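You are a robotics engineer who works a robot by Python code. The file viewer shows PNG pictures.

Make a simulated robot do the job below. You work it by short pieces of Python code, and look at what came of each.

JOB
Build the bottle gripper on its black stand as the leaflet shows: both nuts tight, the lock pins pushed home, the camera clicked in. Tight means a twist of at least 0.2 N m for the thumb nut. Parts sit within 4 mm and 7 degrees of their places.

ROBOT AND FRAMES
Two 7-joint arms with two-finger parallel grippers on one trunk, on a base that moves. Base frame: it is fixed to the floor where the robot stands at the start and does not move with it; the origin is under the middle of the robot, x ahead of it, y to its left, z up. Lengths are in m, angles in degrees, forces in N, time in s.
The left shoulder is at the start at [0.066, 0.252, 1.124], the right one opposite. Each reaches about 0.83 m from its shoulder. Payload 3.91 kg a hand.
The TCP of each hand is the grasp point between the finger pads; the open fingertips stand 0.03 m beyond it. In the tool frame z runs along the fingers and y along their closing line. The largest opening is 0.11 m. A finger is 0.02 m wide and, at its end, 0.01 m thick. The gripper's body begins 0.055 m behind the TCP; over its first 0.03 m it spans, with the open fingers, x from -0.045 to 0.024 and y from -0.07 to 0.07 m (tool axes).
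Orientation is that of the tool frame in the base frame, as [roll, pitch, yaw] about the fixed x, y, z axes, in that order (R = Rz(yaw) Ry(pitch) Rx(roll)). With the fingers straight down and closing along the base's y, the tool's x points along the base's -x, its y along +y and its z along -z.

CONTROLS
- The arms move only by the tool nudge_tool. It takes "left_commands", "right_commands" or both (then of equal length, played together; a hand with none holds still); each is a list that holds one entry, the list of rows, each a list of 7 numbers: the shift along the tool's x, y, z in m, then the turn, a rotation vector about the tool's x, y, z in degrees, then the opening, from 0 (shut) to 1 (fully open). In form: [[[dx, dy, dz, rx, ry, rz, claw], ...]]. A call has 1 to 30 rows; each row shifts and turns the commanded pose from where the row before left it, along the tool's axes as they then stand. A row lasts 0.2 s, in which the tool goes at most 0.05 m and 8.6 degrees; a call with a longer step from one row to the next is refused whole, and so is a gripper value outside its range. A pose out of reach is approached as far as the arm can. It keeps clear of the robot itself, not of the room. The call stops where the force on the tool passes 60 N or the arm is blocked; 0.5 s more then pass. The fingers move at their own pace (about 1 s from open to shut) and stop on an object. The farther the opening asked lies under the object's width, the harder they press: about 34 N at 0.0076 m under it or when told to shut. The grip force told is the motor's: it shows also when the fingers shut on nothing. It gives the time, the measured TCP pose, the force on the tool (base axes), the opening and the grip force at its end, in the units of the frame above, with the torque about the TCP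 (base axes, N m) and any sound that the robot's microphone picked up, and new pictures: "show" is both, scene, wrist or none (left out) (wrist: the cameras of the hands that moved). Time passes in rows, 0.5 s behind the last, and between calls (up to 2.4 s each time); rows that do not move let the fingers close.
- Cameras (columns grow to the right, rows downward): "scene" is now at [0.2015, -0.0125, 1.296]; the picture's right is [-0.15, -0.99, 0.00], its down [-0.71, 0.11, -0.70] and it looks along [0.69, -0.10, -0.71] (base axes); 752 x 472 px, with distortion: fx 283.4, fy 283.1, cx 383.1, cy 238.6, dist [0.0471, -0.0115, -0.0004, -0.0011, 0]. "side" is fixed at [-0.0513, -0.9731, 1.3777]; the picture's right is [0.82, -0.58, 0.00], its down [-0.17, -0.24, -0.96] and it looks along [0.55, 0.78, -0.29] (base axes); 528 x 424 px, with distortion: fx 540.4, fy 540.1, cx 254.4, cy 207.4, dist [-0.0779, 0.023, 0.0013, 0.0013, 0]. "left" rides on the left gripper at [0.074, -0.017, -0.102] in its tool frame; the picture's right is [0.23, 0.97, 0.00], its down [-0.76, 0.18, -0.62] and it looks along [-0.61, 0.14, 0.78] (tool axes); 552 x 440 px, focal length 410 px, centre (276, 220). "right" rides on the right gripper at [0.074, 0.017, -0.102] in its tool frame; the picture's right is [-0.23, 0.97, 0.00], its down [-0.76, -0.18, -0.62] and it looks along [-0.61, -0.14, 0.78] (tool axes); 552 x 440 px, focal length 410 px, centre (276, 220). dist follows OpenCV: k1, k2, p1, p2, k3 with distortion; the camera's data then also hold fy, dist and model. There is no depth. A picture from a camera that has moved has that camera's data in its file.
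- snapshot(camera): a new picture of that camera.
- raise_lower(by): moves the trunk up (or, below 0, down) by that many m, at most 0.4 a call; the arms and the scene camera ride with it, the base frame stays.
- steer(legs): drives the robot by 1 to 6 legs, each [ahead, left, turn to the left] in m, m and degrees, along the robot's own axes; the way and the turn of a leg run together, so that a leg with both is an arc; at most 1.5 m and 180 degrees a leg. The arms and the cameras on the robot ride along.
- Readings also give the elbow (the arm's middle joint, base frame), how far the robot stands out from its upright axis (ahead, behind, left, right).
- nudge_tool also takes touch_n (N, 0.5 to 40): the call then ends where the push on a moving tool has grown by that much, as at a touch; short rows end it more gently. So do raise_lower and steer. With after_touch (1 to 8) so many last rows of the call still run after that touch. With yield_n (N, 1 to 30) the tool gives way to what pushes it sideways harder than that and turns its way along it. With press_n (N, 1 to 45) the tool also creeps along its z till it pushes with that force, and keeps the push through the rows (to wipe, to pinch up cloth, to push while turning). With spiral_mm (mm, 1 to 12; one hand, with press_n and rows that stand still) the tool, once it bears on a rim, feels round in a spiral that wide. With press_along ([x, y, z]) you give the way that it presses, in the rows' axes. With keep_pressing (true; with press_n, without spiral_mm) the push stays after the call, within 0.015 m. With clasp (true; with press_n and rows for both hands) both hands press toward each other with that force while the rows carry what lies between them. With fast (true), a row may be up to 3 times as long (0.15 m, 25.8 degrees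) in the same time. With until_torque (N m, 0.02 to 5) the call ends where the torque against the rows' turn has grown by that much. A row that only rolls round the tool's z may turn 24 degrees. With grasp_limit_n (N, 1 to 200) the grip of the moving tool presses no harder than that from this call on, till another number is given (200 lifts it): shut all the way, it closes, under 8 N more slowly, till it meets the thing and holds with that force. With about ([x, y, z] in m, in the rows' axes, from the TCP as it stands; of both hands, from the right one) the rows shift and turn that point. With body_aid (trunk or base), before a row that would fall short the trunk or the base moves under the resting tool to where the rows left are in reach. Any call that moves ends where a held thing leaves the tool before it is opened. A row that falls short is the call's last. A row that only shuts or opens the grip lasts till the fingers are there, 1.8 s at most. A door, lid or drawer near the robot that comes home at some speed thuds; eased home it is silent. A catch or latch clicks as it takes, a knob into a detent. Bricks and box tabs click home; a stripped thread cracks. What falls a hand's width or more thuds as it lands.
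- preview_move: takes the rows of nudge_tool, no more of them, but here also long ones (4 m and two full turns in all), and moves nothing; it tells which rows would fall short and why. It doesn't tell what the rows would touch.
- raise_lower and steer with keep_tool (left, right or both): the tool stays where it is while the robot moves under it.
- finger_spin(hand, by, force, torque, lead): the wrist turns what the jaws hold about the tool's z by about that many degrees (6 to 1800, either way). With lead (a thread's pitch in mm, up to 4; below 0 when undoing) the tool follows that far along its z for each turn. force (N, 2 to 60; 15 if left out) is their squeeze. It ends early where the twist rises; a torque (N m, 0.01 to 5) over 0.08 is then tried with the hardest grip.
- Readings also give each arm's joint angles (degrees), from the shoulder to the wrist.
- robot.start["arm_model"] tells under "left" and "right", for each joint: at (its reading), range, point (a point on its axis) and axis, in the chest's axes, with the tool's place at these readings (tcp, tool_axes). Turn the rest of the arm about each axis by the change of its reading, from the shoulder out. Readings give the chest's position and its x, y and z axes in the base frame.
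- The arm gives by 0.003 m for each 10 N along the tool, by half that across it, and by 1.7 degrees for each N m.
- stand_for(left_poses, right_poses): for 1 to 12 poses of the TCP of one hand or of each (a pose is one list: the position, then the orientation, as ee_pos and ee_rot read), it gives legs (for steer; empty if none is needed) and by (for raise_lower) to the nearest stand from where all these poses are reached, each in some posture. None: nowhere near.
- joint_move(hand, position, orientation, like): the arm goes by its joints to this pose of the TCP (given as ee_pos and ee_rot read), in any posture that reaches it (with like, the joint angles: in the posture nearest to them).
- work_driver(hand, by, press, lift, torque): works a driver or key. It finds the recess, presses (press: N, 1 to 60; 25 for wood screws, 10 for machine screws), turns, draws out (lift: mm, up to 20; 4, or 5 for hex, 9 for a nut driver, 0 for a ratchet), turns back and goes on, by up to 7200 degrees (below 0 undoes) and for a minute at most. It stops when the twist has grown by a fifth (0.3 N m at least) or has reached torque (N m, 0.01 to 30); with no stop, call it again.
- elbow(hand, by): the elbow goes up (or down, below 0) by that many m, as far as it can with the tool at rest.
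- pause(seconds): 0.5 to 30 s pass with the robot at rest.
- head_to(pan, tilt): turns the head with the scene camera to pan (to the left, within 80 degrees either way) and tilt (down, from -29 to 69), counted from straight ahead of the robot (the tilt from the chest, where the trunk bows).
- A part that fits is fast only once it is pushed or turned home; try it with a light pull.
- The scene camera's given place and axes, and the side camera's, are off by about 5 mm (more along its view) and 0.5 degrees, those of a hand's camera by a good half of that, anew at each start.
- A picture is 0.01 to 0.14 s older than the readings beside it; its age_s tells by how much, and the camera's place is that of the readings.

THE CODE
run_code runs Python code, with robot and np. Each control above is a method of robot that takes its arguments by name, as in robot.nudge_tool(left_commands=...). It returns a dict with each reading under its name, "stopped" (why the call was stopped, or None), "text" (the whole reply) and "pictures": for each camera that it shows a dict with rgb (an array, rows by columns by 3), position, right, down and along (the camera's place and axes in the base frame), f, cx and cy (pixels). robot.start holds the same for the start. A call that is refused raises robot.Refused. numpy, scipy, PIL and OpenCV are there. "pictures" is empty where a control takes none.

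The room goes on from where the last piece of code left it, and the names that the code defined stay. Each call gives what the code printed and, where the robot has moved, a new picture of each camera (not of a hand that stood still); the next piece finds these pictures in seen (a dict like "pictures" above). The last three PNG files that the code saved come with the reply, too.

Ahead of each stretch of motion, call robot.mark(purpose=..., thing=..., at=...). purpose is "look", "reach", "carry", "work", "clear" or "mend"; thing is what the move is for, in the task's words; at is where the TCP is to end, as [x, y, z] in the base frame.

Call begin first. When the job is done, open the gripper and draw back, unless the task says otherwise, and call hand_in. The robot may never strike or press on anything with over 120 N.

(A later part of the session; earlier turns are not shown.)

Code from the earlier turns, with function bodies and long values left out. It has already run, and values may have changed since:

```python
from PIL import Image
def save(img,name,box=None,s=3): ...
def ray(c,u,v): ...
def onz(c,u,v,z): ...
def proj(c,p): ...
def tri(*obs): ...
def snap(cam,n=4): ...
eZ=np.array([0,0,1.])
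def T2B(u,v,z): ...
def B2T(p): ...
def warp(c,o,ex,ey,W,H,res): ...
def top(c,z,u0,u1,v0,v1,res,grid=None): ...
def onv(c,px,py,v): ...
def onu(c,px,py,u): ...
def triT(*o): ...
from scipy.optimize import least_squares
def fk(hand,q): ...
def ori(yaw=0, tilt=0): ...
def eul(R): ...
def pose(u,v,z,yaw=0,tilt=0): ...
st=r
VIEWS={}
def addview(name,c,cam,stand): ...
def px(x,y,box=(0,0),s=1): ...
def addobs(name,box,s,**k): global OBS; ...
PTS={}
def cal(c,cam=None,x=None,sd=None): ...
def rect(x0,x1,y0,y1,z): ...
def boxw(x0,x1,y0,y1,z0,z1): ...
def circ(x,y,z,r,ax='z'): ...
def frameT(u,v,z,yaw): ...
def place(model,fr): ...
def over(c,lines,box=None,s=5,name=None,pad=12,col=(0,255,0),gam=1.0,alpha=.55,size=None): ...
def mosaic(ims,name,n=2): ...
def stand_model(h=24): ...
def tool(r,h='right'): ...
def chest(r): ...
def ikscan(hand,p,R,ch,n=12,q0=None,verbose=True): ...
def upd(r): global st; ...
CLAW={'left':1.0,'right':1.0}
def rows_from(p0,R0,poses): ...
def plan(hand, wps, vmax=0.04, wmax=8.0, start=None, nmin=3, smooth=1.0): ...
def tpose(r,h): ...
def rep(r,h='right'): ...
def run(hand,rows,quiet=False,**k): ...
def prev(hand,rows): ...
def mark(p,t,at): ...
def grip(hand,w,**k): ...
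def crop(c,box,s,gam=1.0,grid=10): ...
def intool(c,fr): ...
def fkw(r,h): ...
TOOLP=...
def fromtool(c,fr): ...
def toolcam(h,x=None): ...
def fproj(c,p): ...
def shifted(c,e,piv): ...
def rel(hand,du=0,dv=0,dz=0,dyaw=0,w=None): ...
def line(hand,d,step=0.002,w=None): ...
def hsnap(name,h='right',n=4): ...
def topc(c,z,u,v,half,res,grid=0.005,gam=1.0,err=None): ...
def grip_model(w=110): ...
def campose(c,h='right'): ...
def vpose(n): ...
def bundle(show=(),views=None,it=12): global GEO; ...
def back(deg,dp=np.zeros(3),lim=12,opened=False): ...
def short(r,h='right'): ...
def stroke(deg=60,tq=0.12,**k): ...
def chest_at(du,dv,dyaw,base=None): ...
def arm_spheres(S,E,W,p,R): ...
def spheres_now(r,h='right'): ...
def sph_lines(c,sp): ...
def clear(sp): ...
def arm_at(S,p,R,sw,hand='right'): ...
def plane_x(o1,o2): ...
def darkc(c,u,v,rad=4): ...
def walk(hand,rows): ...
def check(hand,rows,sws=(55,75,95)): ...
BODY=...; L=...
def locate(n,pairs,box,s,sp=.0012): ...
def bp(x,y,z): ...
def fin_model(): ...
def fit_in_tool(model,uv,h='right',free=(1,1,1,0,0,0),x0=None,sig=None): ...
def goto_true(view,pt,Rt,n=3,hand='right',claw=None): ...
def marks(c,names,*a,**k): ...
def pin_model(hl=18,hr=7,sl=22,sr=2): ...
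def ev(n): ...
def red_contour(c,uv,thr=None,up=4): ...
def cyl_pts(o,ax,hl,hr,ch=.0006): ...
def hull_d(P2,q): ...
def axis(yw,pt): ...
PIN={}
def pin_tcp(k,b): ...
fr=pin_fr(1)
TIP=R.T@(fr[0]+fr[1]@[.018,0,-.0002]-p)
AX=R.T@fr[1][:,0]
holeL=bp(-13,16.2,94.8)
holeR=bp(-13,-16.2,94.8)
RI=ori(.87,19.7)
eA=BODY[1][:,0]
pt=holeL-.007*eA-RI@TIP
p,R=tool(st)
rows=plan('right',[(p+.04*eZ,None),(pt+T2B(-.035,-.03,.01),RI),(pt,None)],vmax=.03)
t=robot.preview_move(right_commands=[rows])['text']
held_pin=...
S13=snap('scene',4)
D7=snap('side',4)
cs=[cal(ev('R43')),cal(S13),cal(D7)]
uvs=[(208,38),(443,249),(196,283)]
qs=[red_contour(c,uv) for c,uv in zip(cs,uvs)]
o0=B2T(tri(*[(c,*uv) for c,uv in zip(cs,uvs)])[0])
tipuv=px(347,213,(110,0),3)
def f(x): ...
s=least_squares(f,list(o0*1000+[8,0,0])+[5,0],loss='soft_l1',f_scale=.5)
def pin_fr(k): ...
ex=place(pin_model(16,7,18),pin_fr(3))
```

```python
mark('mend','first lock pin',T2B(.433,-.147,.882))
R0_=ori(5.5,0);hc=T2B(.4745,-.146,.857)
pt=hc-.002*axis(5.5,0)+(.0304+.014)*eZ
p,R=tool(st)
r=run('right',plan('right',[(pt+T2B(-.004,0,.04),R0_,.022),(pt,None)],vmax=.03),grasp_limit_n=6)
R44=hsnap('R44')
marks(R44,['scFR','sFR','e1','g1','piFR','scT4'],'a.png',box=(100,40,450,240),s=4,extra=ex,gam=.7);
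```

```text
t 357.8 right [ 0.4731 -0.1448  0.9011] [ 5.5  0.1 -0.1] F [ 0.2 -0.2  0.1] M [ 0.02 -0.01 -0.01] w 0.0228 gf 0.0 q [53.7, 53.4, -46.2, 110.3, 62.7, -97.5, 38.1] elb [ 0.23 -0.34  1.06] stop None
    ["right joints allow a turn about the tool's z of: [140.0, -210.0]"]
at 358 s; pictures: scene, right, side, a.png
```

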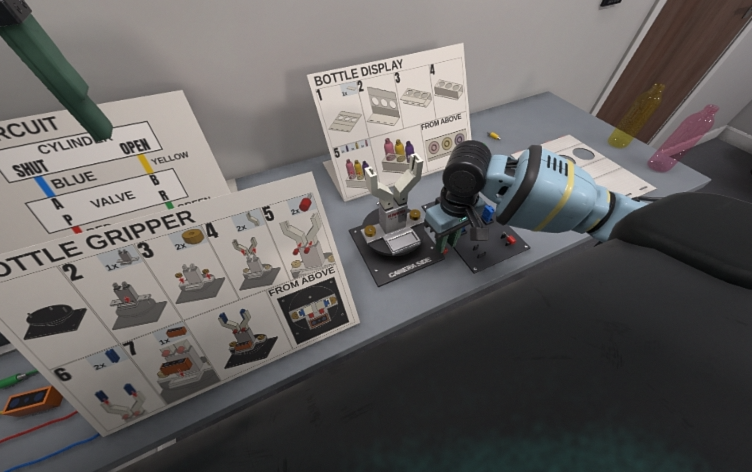

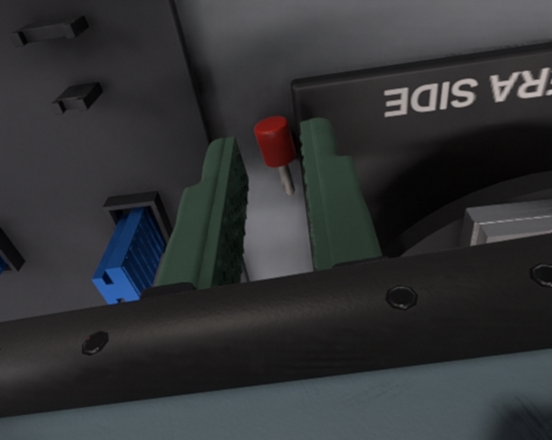

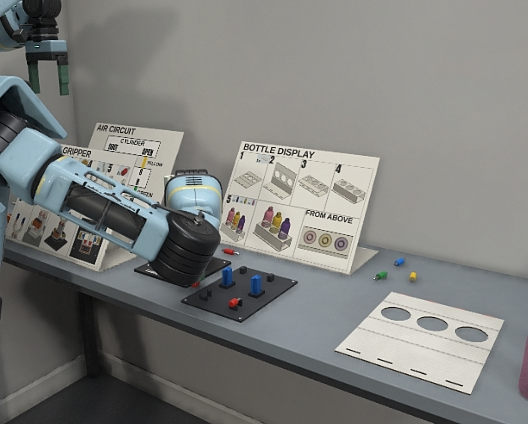

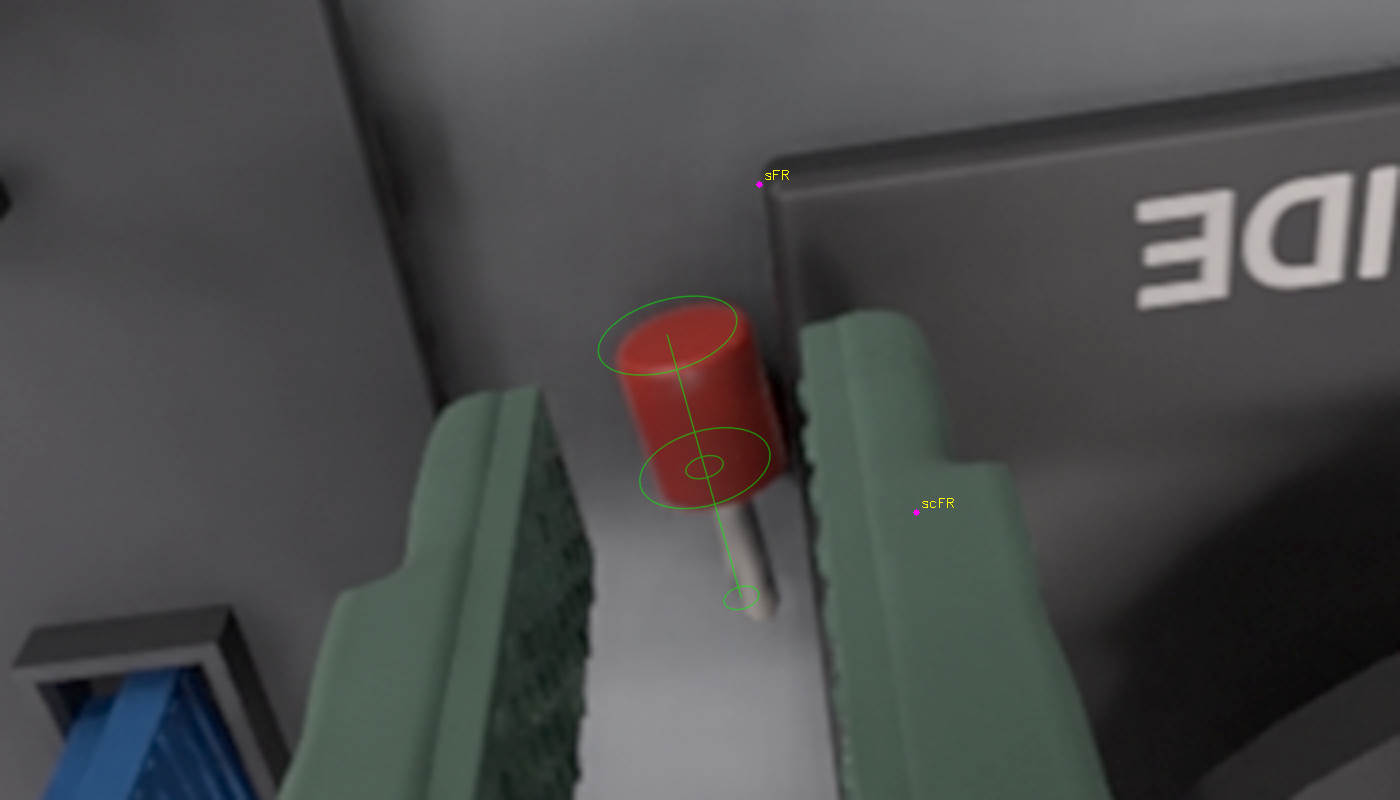

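```python
r=run('right',line('right',-.009*eZ,.003)+line('right',-.010*eZ,.001),touch_n=2)
if r['stopped']:
    zt=r['right_ee_pos'][2];print('touch',zt,B2T(fkw(st,'right')[0]))
    r=run('right',[[0,0,-.0005,0,0,0,CLAW['right']],[0,0,0,0,0,0,0]],grasp_limit_n=6);R45=hsnap('R45')
    if r['right_grip_width']>.008:
        r=run('right',plan('right',[rel('right',-.041,.002,0)],vmax=.008));R46=hsnap('R46')
        mosaic([crop(c,(190,90,350,230),5,.6) for c in(R45,R46)],'a.png')
```

```text
t 360.3 right [ 0.4731 -0.1445  0.8874] [ 5.5  0.2 -0.1] F [-0.1 -0.1  0.3] M [ 0.   -0.02 -0.02] w 0.0228 gf 0.0 q [52.6, 53.1, -46.7, 109.3, 61.5, -95.9, 37.5] elb [ 0.23 -0.34  1.06] stop stopped in row 10 (right hand): the force on the tool changed by as much as was asked; the commanded pose now lies on the row's line, as far along as the tool got
    ["right joints allow a turn about the tool's z of: [150.0, -210.0]", "stopped in row 10 (right hand): the force on the tool changed by as much as was asked; the commanded pose now lies on the row's line, as far along as the tool got"]
touch 0.8874 [ 0.4738 -0.1463  0.8877]
t 361.5 right [ 0.4734 -0.1448  0.8892] [5.5 0.2 0. ] F [0.1 0.1 3.5] M [0.01 0.03 0.01] w 0.0113 gf 3.4 q [52.7, 53.1, -46.7, 109.4, 61.6, -96.0, 37.6] elb [ 0.23 -0.33  1.06] stop None
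    ["right joints allow a turn about the tool's z of: [150.0, -210.0]"]
t 363.4 right [ 0.4496 -0.1441  0.8938] [ 5.3  0.8 -0.1] F [-0.2 -0.6 -0.3] M [ 0.   -0.02  0.  ] w 0.0001 gf 0.2 q [49.9, 56.2, -45.8, 115.4, 61.7, -95.4, 40.9] elb [ 0.22 -0.35  1.06] stop stopped in row 5 (right hand): the held thing left the tool; the commanded pose is now the measured one
    ["right joints allow a turn about the tool's z of: [140.0, -220.0]", 'stopped in row 5 (right hand): the held thing left the tool; the commanded pose is now the measured one']
at 363 s; pictures: scene, right, side, a.png
```

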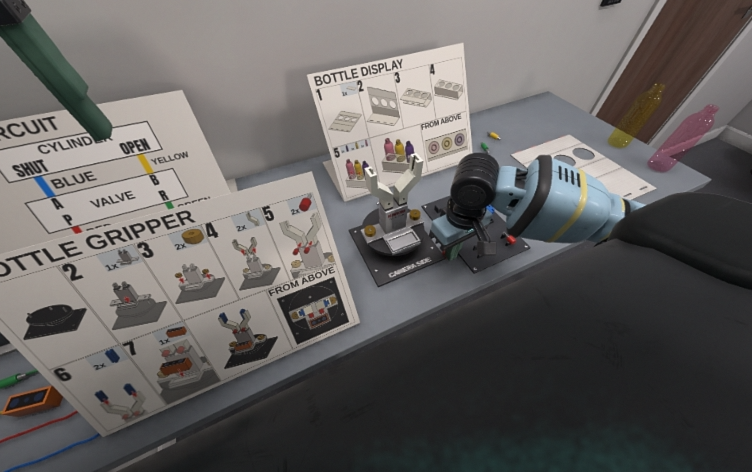

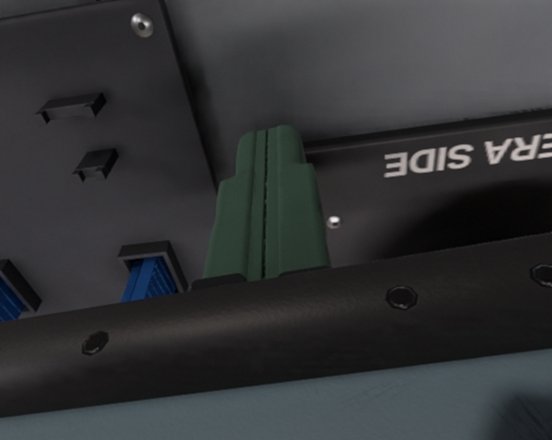

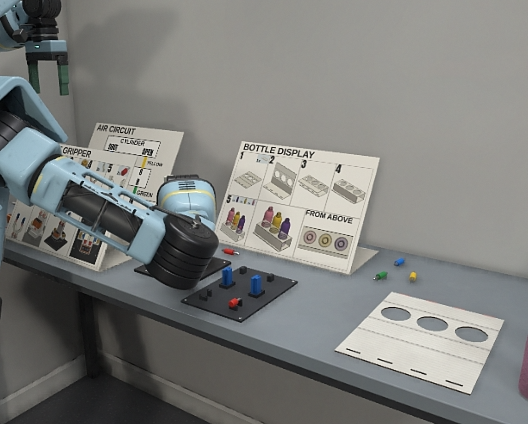

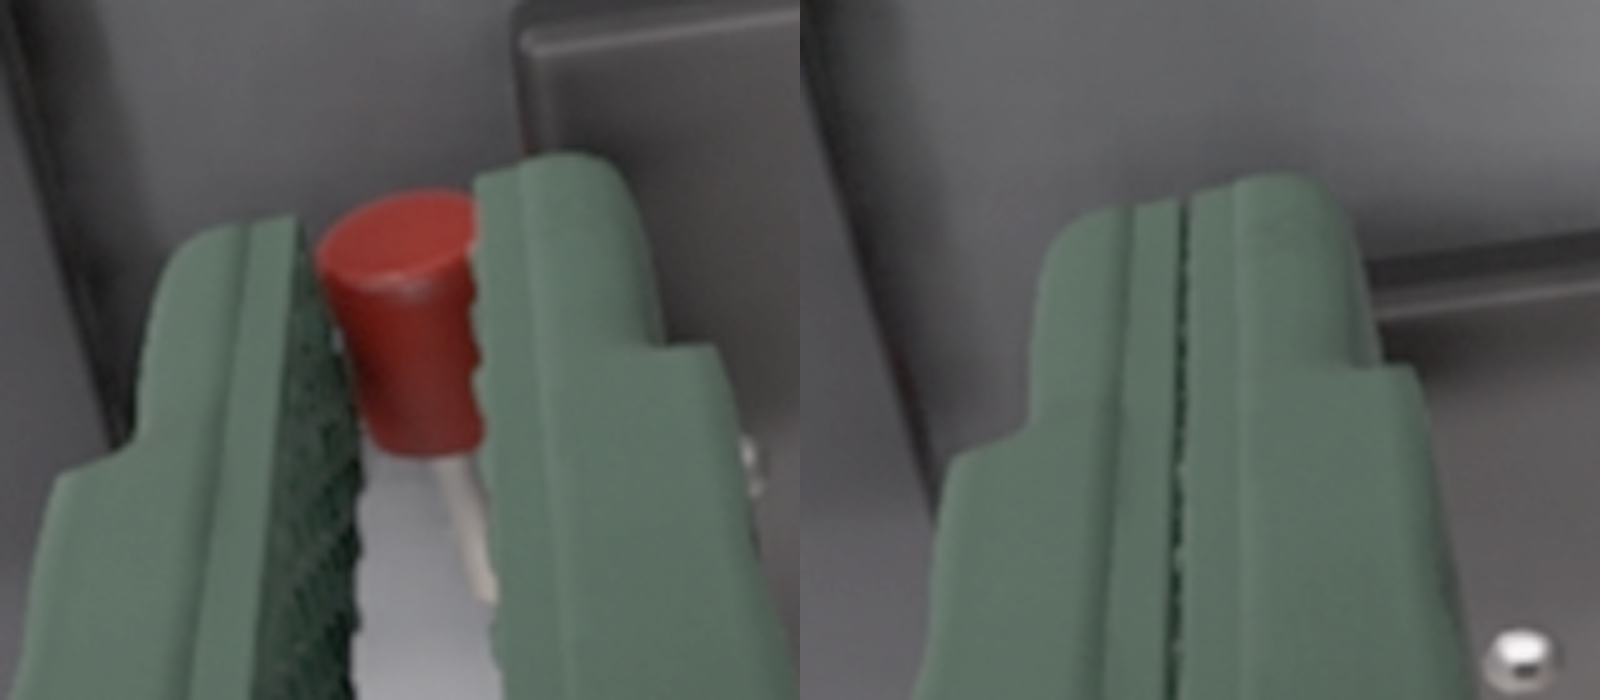

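```python
r=run('right',[[0,0,-.004,0,0,0,0],[0,0,-.005,0,0,0,.024/.11],[0,0,0,0,0,0,.024/.11]])
R47=hsnap('R47');S14=snap('scene',4);addview('S14',S14,'scene',1);D8=snap('side',4);addview('D8',D8,'side',1)
mosaic([marks(R47,['scFR','sFR','e1','g1','scT4'],None,box=(20,0,380,250),s=3,gam=.6),crop(D8,(165,255,225,315),10,.7)],'a.png')
```

```text
t 364.2 right [ 0.4493 -0.1452  0.9023] [ 5.4  0.8 -0.1] F [ 0.6 -0.4 -0.1] M [-0.01 -0.03  0.03] w 0.024 gf 0.0 q [50.7, 56.3, -45.3, 116.0, 62.6, -96.5, 41.2] elb [ 0.22 -0.35  1.07] stop None
    ["right joints allow a turn about the tool's z of: [140.0, -220.0]"]
at 364 s; pictures: scene, right, side
```

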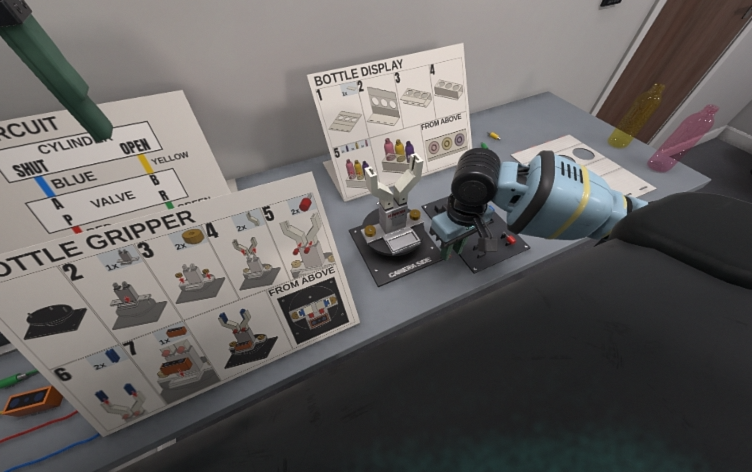

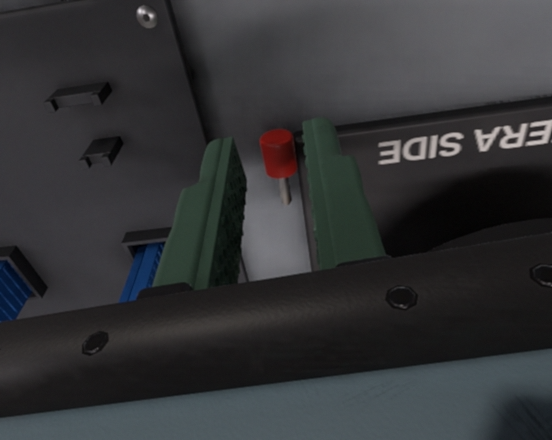

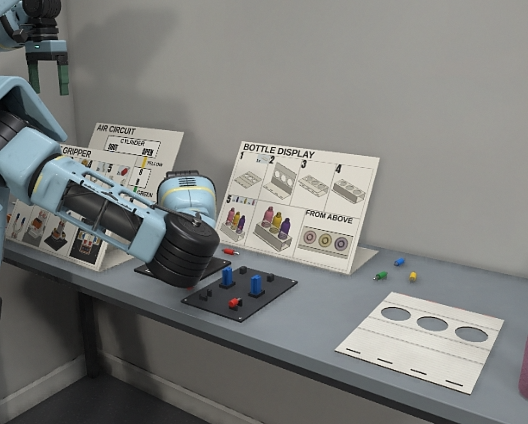

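```python
def fit_pin_flat(view,uv,tipuv,z=.857,key=3):
    c=cal(ev(view));q=red_contour(c,uv);o0=B2T(onz(c,*uv,z));t0=B2T(onz(c,*tipuv,z))
    def f(x):
        o=T2B(*x[:3]/1000);ax=axis(x[3],x[4]);X=cyl_pts(o,ax,.016,.0067)
        return np.concatenate([hull_d(fproj(c,X),q),(fproj(c,o+ax*.0178)[0]-tipuv)*3,[(x[2]-z*1000)*5,x[4]*.5]])
    s=least_squares(f,list(o0*1000+(t0-o0)*300)+[np.degrees(np.arctan2(t0[1]-o0[1],t0[0]-o0[0])),0],loss='soft_l1',f_scale=.5);PIN[key]=s.x;print(s.x.round(2),np.sqrt(np.mean(s.fun**2)).round(2))
fit_pin_flat('R47',(278,155),(287,201))
ex=place(pin_model(16,7,18),pin_fr(3))
marks(R47,['scFR','sFR','e1','g1','scT4','e1b'],'a.png',box=(20,0,380,250),s=4,gam=.6,extra=ex);
```

```text
[ 467.03 -144.11  856.96    1.63   -2.69] 0.5
at 364 s; pictures: a.png
```

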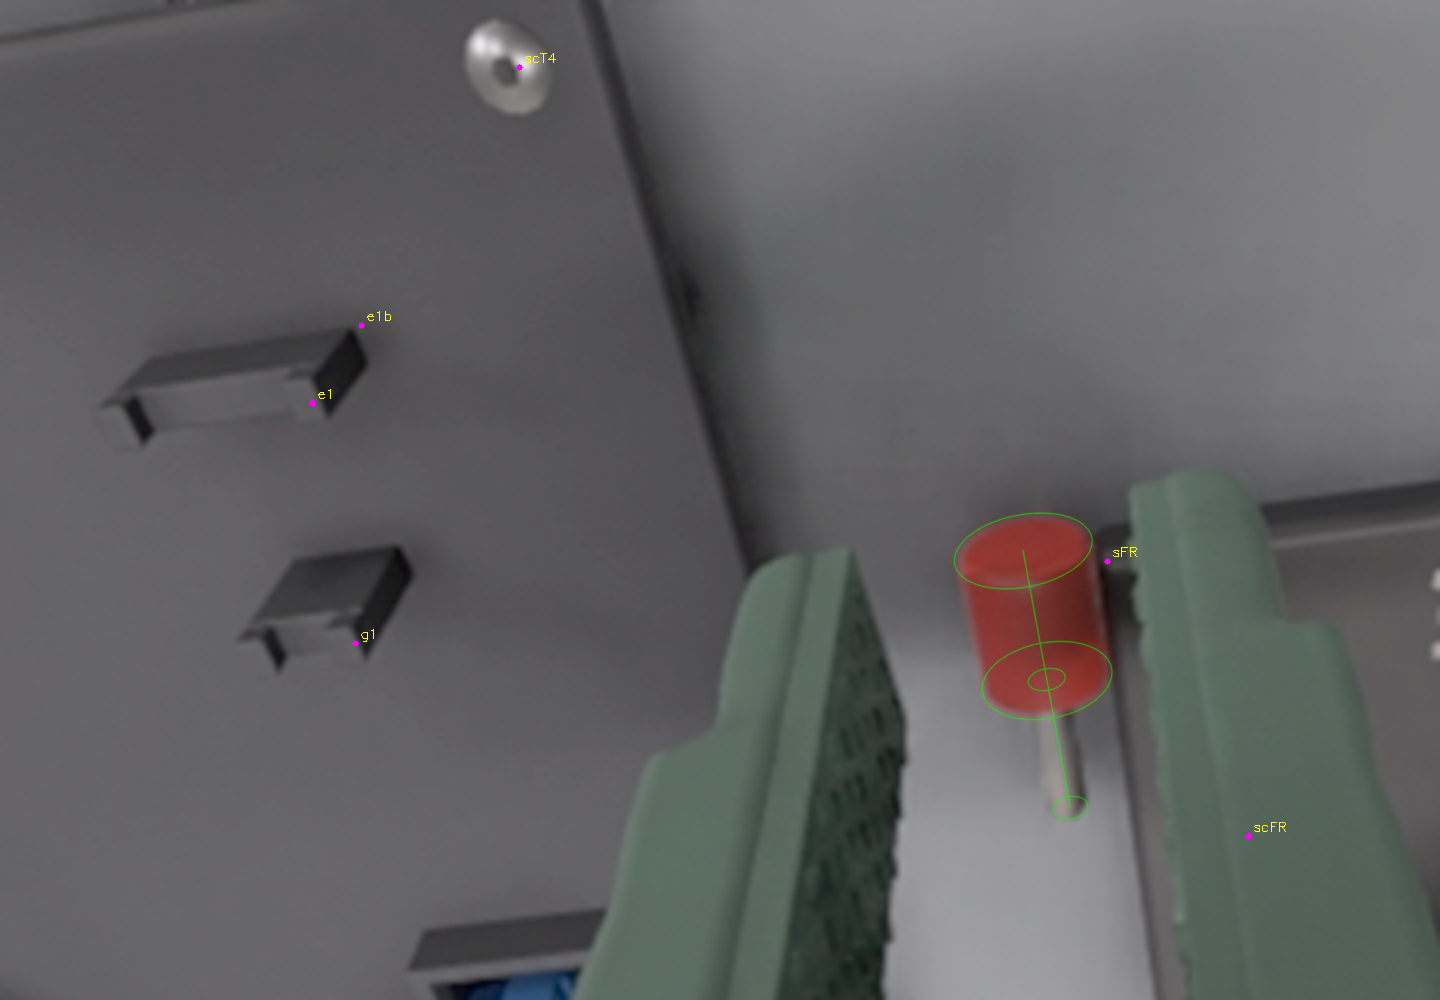

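```python
mark('mend','first lock pin',T2B(.451,-.1445,.8885))
R0_=ori(1.5,0)
r=run('right',plan('right',[(T2B(.4805,-.1439,.903),R0_,.0075),(T2B(.4805,-.1439,.896),None)],vmax=.015),grasp_limit_n=12)
dz=.8886-r['right_ee_pos'][2]
r=run('right',line('right',dz*eZ,.002)+line('right',-.030*axis(1.5,0),.004),touch_n=3)
R48=hsnap('R48')
if not r['stopped']:
    r=run('right',line('right',.0015*axis(1.5,0))+[[0,0,0,0,0,0,.024/.11]]);R49=hsnap('R49')
    mosaic([marks(c,['sFR'],None,box=(170,50,370,230),s=4,gam=.6) for c in(R48,R49)],'a.png')
```

```text
t 365.6 right [ 0.4812 -0.1435  0.8953] [ 1.5 -0.1 -0.2] F [1.1 0.2 0.4] M [-0.02  0.03  0.02] w 0.0081 gf 0.1 q [53.8, 51.5, -46.0, 108.2, 61.4, -97.9, 41.0] elb [ 0.24 -0.33  1.06] stop None
    ["right joints allow a turn about the tool's z of: [140.0, -220.0]"]
t 368.5 right [ 0.4498 -0.1444  0.889 ] [ 1.5 -0.1 -0.2] F [ 1.3 -0.7 -0.7] M [ 0.01 -0.   -0.02] w 0.0081 gf 0.0 q [49.5, 55.2, -45.3, 114.3, 61.4, -96.2, 43.9] elb [ 0.21 -0.34  1.06] stop None
    ["right joints allow a turn about the tool's z of: [140.0, -220.0]"]
t 369.2 right [ 0.4521 -0.1429  0.8887] [ 1.5 -0.1 -0.2] F [ 0.1 -0.1  0.1] M [ 0.01 -0.01  0.  ] w 0.0239 gf 0.1 q [49.8, 54.8, -45.4, 113.8, 61.3, -96.3, 43.7] elb [ 0.22 -0.34  1.06] stop None
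    ["right joints allow a turn about the tool's z of: [140.0, -220.0]"]
at 369 s; pictures: scene, right, side, a.png
```

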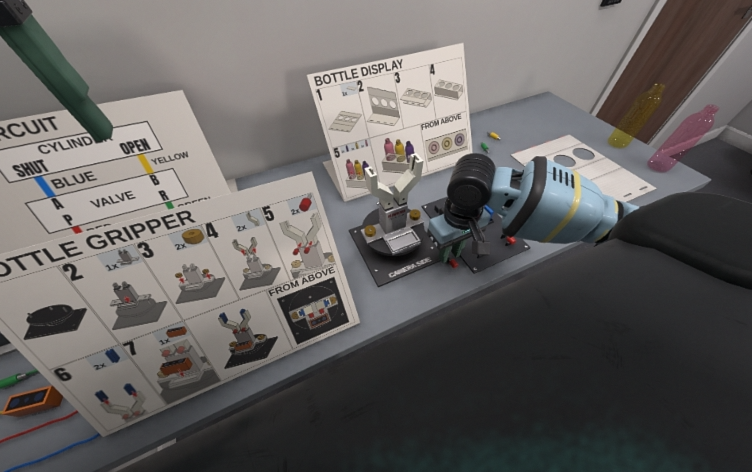

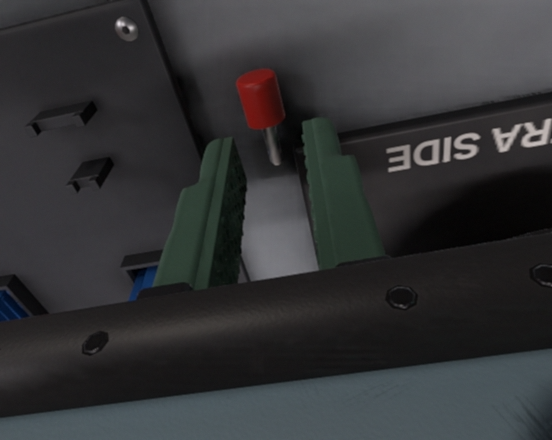

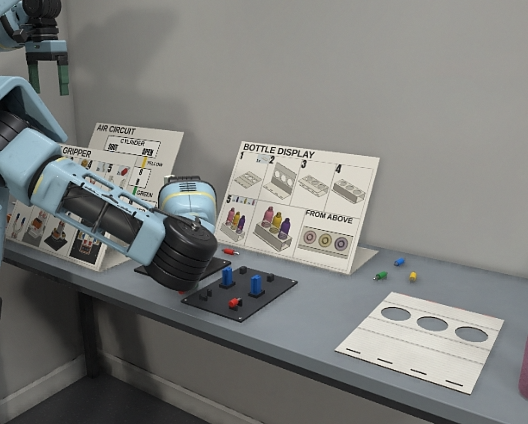

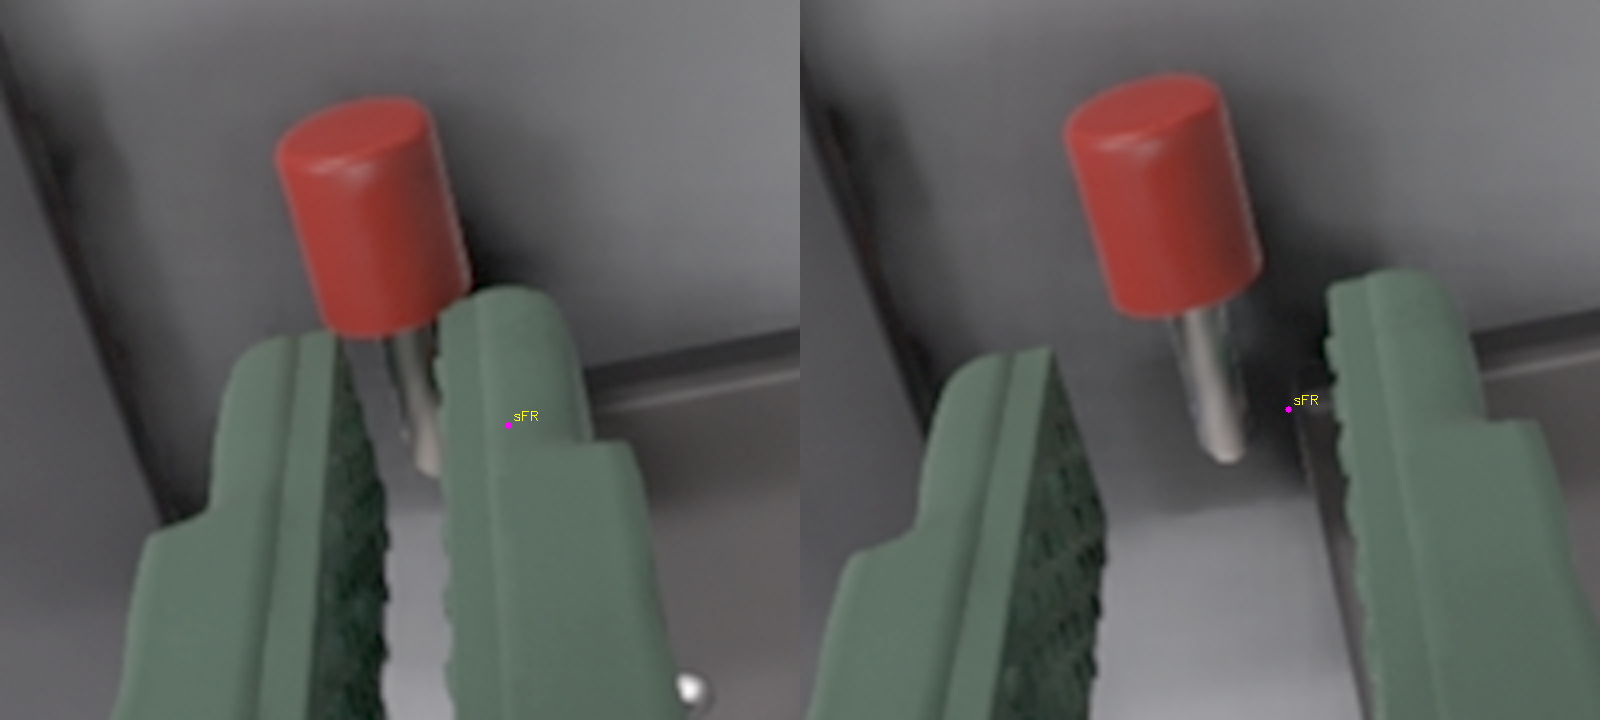

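```python
fit_pin_flat('R49',(260,100),px(1225-800,448,(170,50),4),z=.8574)
x=PIN[3];RP=ori(x[3],7);o=T2B(*x[:3]/1000)
pt=o-.0105*axis(x[3],0)+.0015*eZ-RP[:,2]*.0304
mark('mend','first lock pin',pt-.007*eZ)
r=run('right',plan('right',[(pt,RP,.022)],vmax=.015))
r=run('right',line('right',-.012*eZ,.001),touch_n=2)
if r['stopped']:
    R50=hsnap('R50');fit_pin_flat('R50',(272,160),(288,212),z=.8574,key=4)
    r=run('right',line('right',.0004*eZ)+[[0,0,0,0,0,0,0]],grasp_limit_n=12);R51=hsnap('R51')
    r=run('right',line('right',.004*eZ,.002));R52=hsnap('R52')
    ex=place(pin_model(16,7,18),pin_fr(3))
    mosaic([marks(c,['sFR'],None,box=(200,100,350,240),s=4,gam=.6,extra=e) for c,e in((R50,ex),(R51,[]),(R52,[]))],'a.png',3)
```

```text
[ 439.32 -143.11  857.08    0.82   -1.11] 0.4
t 370.4 right [ 0.4261 -0.1441  0.889 ] [0.7 6.9 0.1] F [ 0.7  0.1 -0.4] M [0.04 0.01 0.01] w 0.0239 gf 0.0 q [43.1, 60.9, -43.9, 123.7, 56.2, -89.2, 49.4] elb [ 0.19 -0.36  1.07] stop None
    ["right joints allow a turn about the tool's z of: [150.0, -230.0]"]
t 373.0 right [ 0.4259 -0.1444  0.8812] [ 0.7  6.8 -0. ] F [0.4 0.3 0.1] M [-0.02  0.02 -0.03] w 0.0239 gf 0.0 q [42.5, 60.5, -44.3, 122.8, 55.4, -88.4, 49.0] elb [ 0.18 -0.37  1.07] stop stopped in row 11 (right hand): the force on the tool changed by as much as was asked; the commanded pose now lies on the row's line, as far along as the tool got
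    ["right joints allow a turn about the tool's z of: [150.0, -230.0]", "stopped in row 11 (right hand): the force on the tool changed by as much as was asked; the commanded pose now lies on the row's line, as far along as the tool got"]
[ 439.1  -143.93  857.31    0.87   -4.91] 0.94
t 374.3 right [ 0.4258 -0.1446  0.8812] [0.6 6.8 0. ] F [-0.2 -0.5  0.9] M [ 0.05 -0.02  0.01] w 0.0128 gf 9.5 q [42.5, 60.5, -44.3, 122.8, 55.4, -88.4, 49.0] elb [ 0.18 -0.37  1.07] stop None
    ["right joints allow a turn about the tool's z of: [150.0, -230.0]"]
t 375.0 right [ 0.4262 -0.1444  0.8856] [ 0.7  7.  -0. ] F [-0.4  0.1  0.3] M [-0.01  0.01 -0.01] w 0.0126 gf 11.0 q [42.8, 60.7, -44.0, 123.3, 55.9, -88.9, 49.2] elb [ 0.19 -0.36  1.07] stop None
    ["right joints allow a turn about the tool's z of: [150.0, -230.0]"]
at 375 s; pictures: scene, right, side, a.png
```

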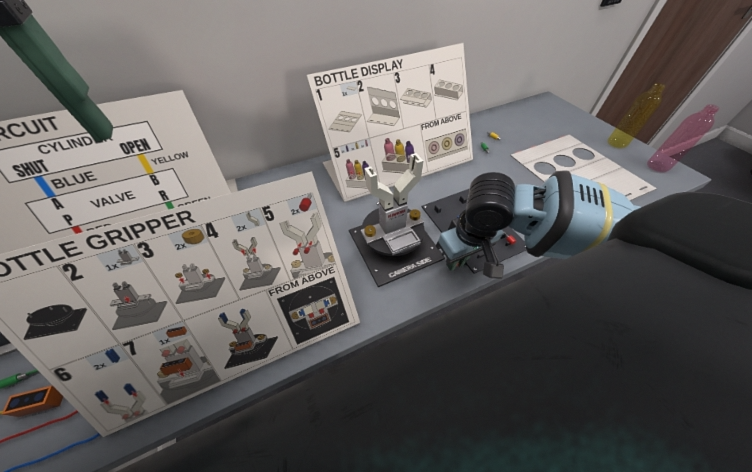

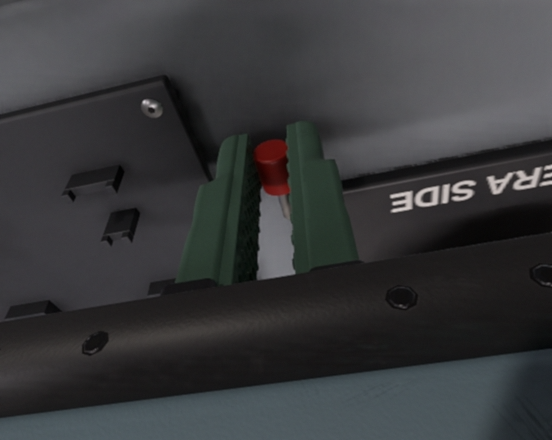

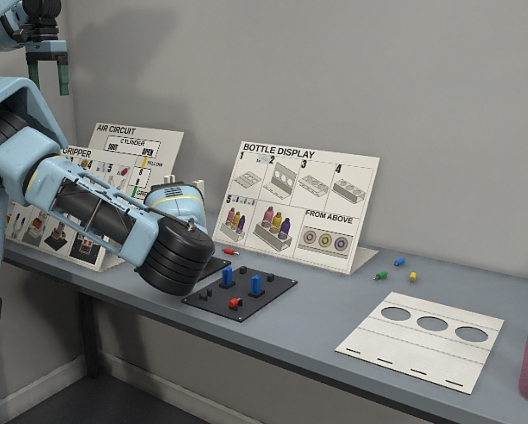

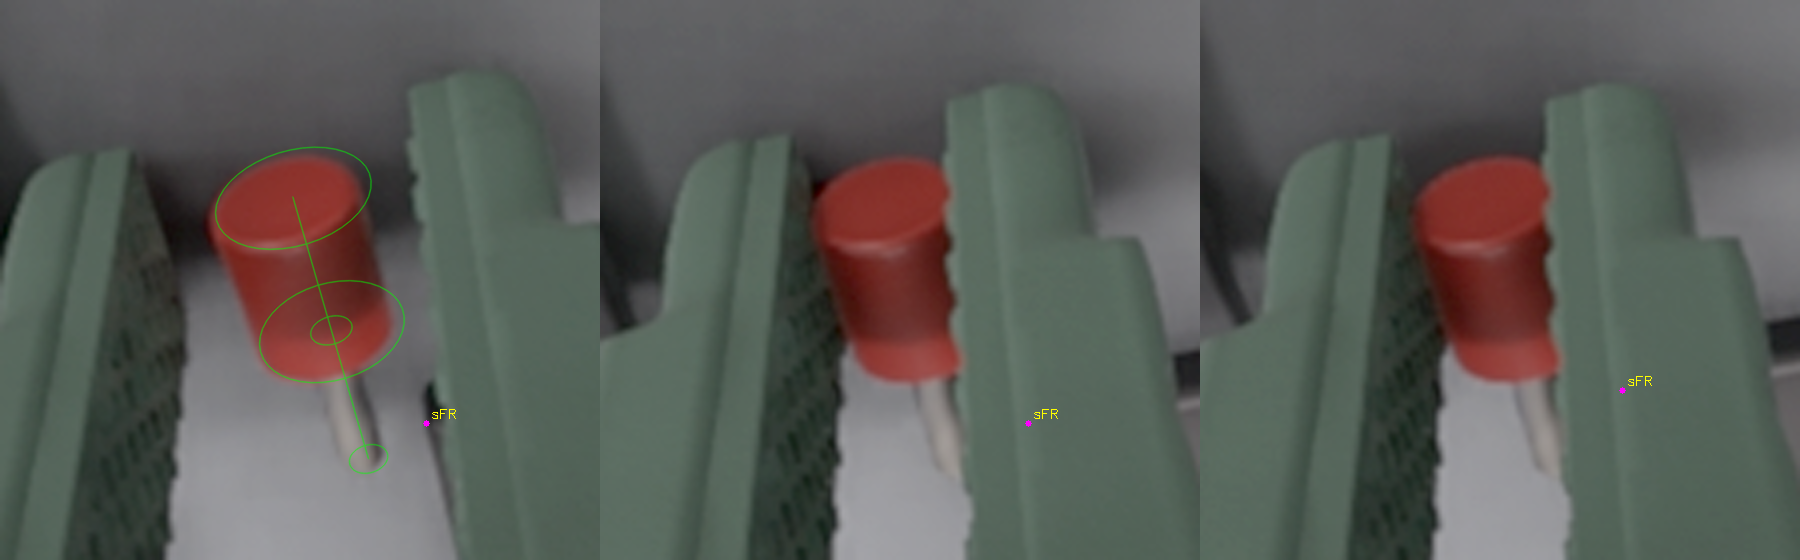

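```python
R53=hsnap('R53')
def redc(c,box=(250,125,290,200)):
    a=np.asarray(c['rgb'],float)[box[1]:box[3],box[0]:box[2]];w=np.clip(a[...,0]-a[...,1]-10,0,20);ys,xs=np.mgrid[box[1]:box[3],box[0]:box[2]];return np.array([(w*xs).sum(),(w*ys).sum()])/w.sum()
print(redc(R51),redc(R52),redc(R53))
p,R=TOOLP['R50'];TIP=R.T@(onz(cal(R50),*px(358,457,(200,100),4),.8565)-p);print(TIP);TIP[1]=0;AX=R.T@axis(.7,0);AX[1]=0
RI=ori(.87,6.8);pt=holeL-.008*eA-RI@TIP
mark('carry','first lock pin',pt+.026*eA)
p,R=tool(st)
rows=plan('right',[(p+.04*eZ,None),(pt+T2B(-.03,-.025,.005),RI),(pt,None)],vmax=.025)
t=robot.preview_move(right_commands=[rows])['text'];print(len(rows),t,check('right',rows))
if t.startswith('every') and np.linalg.norm(redc(R53)-redc(R51))<.7:
    r=run('right',rows);R54=hsnap('R54');print(redc(R54))
    marks(R54,['_hL','_hR','jRfo','jRfi','jLfi','piBR','piBL','piFL','piFR','scFR','scFL','sBL','sBR'],'a.png',box=(60,0,480,280),s=3.8,extra=held_pin('R54'),gam=.7);
```

```text
[272.4337 166.3775] [272.4678 166.2442] [272.4359 166.2556]
[-0.0281  0.0002  0.0282]
11 every row is in reach {'grip': 0.07, 'disp': 0.258, 'air': 0.384, 'wall': 0.42}
t 377.7 right [ 0.5003 -0.0335  1.0194] [0.7 6.8 0. ] F [0.2 0.7 0.2] M [ 0.01 -0.03  0.01] w 0.0126 gf 10.4 q [81.8, 43.5, -62.9, 114.5, 71.7, -102.9, 63.1] elb [ 0.33 -0.29  1.13] stop None
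    ["right joints allow a turn about the tool's z of: [110.0, -240.0]"]
[272.7201 166.1294]
at 378 s; pictures: scene, right, side, a.png
```

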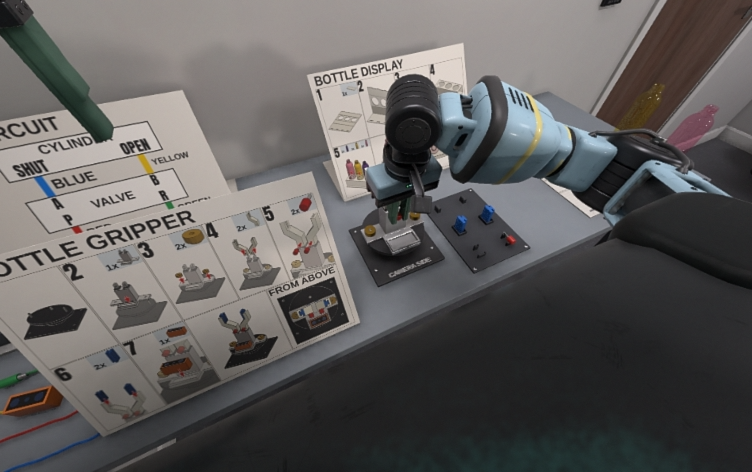

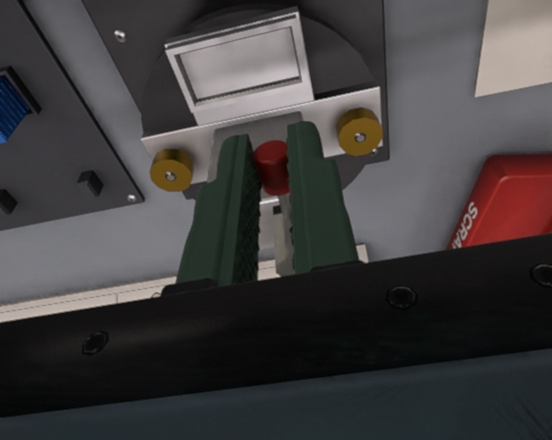

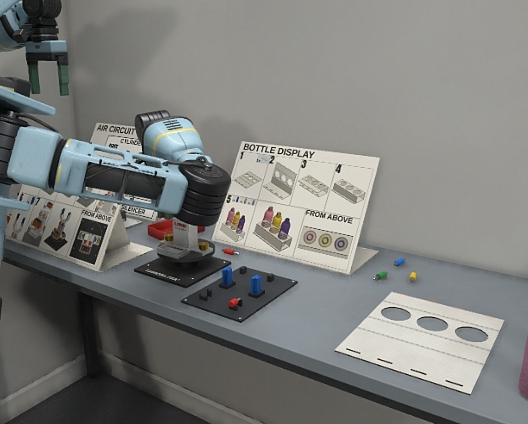

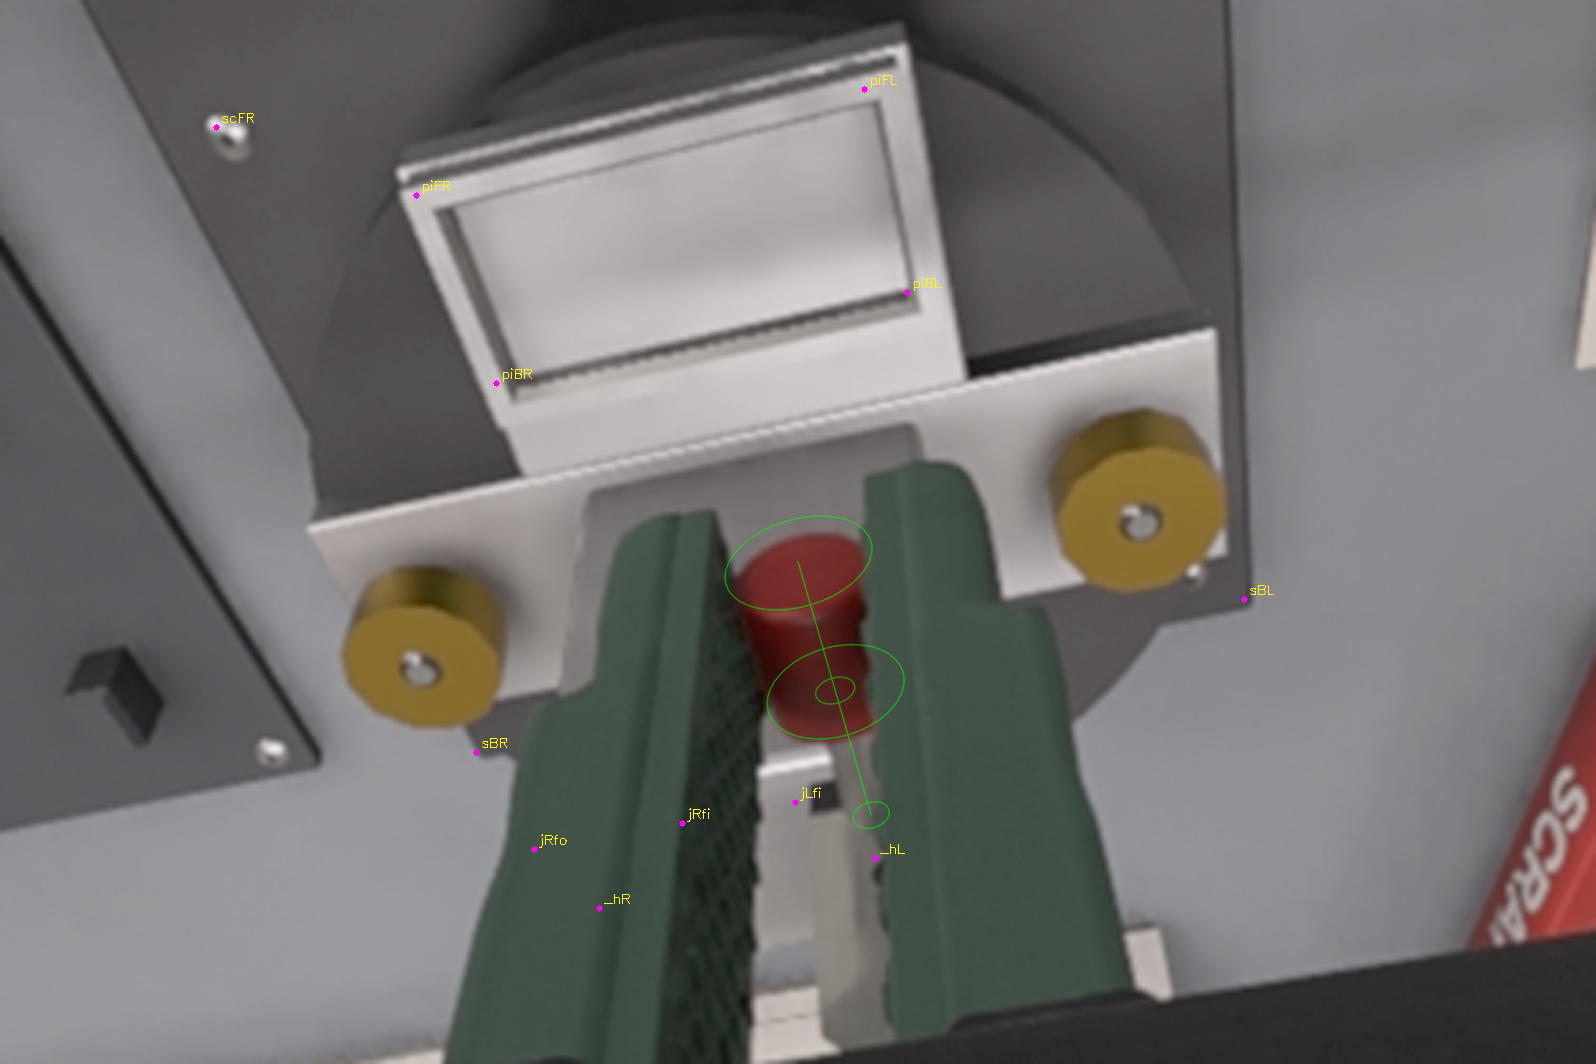

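```python
import inspect
pk=dict(scFR=(230,140), piFR=(434,210), piFL=(879,100), piBR=(512,400), piBL=(921,307), stR=(421,671), stL=(1141,524), jLfi=(811,814), sBL=(1251,604), sBR=(481,756), scT=(272,753))
p,R=locate('R54',[(PTS[k],v) for k,v in pk.items()],(60,0),3.8)
tip=p+R@TIP
print('tip-hole (table mm)',B2T(tip-holeL)*1000)
c=ev('R54')
def pin_at(p,R):
    a=R@AX;y=R[:,1];return place(pin_model(16,7,18),(p+R@TIP-.018*a,np.array([a,y,np.cross(a,y)]).T))
def holec(h,r=.0022): 
    y=np.cross(eZ,eA);return np.array([h+r*(np.cos(t)*y+np.sin(t)*eZ) for t in np.linspace(0,2*np.pi,20)])
over(c,L+pin_at(p,R)+[holec(holeL),holec(holeR)],box=(140,100,400,320),s=5,name='a.png',alpha=.4)
Image.fromarray(crop(VIEWS['R54'],(140,100,400,320),5)).save('b.png') if isinstance(crop(VIEWS['R54'],(140,100,400,320),5),np.ndarray) else crop(VIEWS['R54'],(140,100,400,320),5).save('b.png')
```

```text
R54 true [ 0.4982 -0.035   1.0193] [0.73 6.82 0.08] err [-2.1 -1.5 -0.1] res [0.6 0.8 0.9 1.8 1.  1.4 1.6 0.5 0.6 1.  0.9]
tip-hole (table mm) [-9.8085 -0.5372  0.8409]
at 378 s; pictures: a.png, b.png
```

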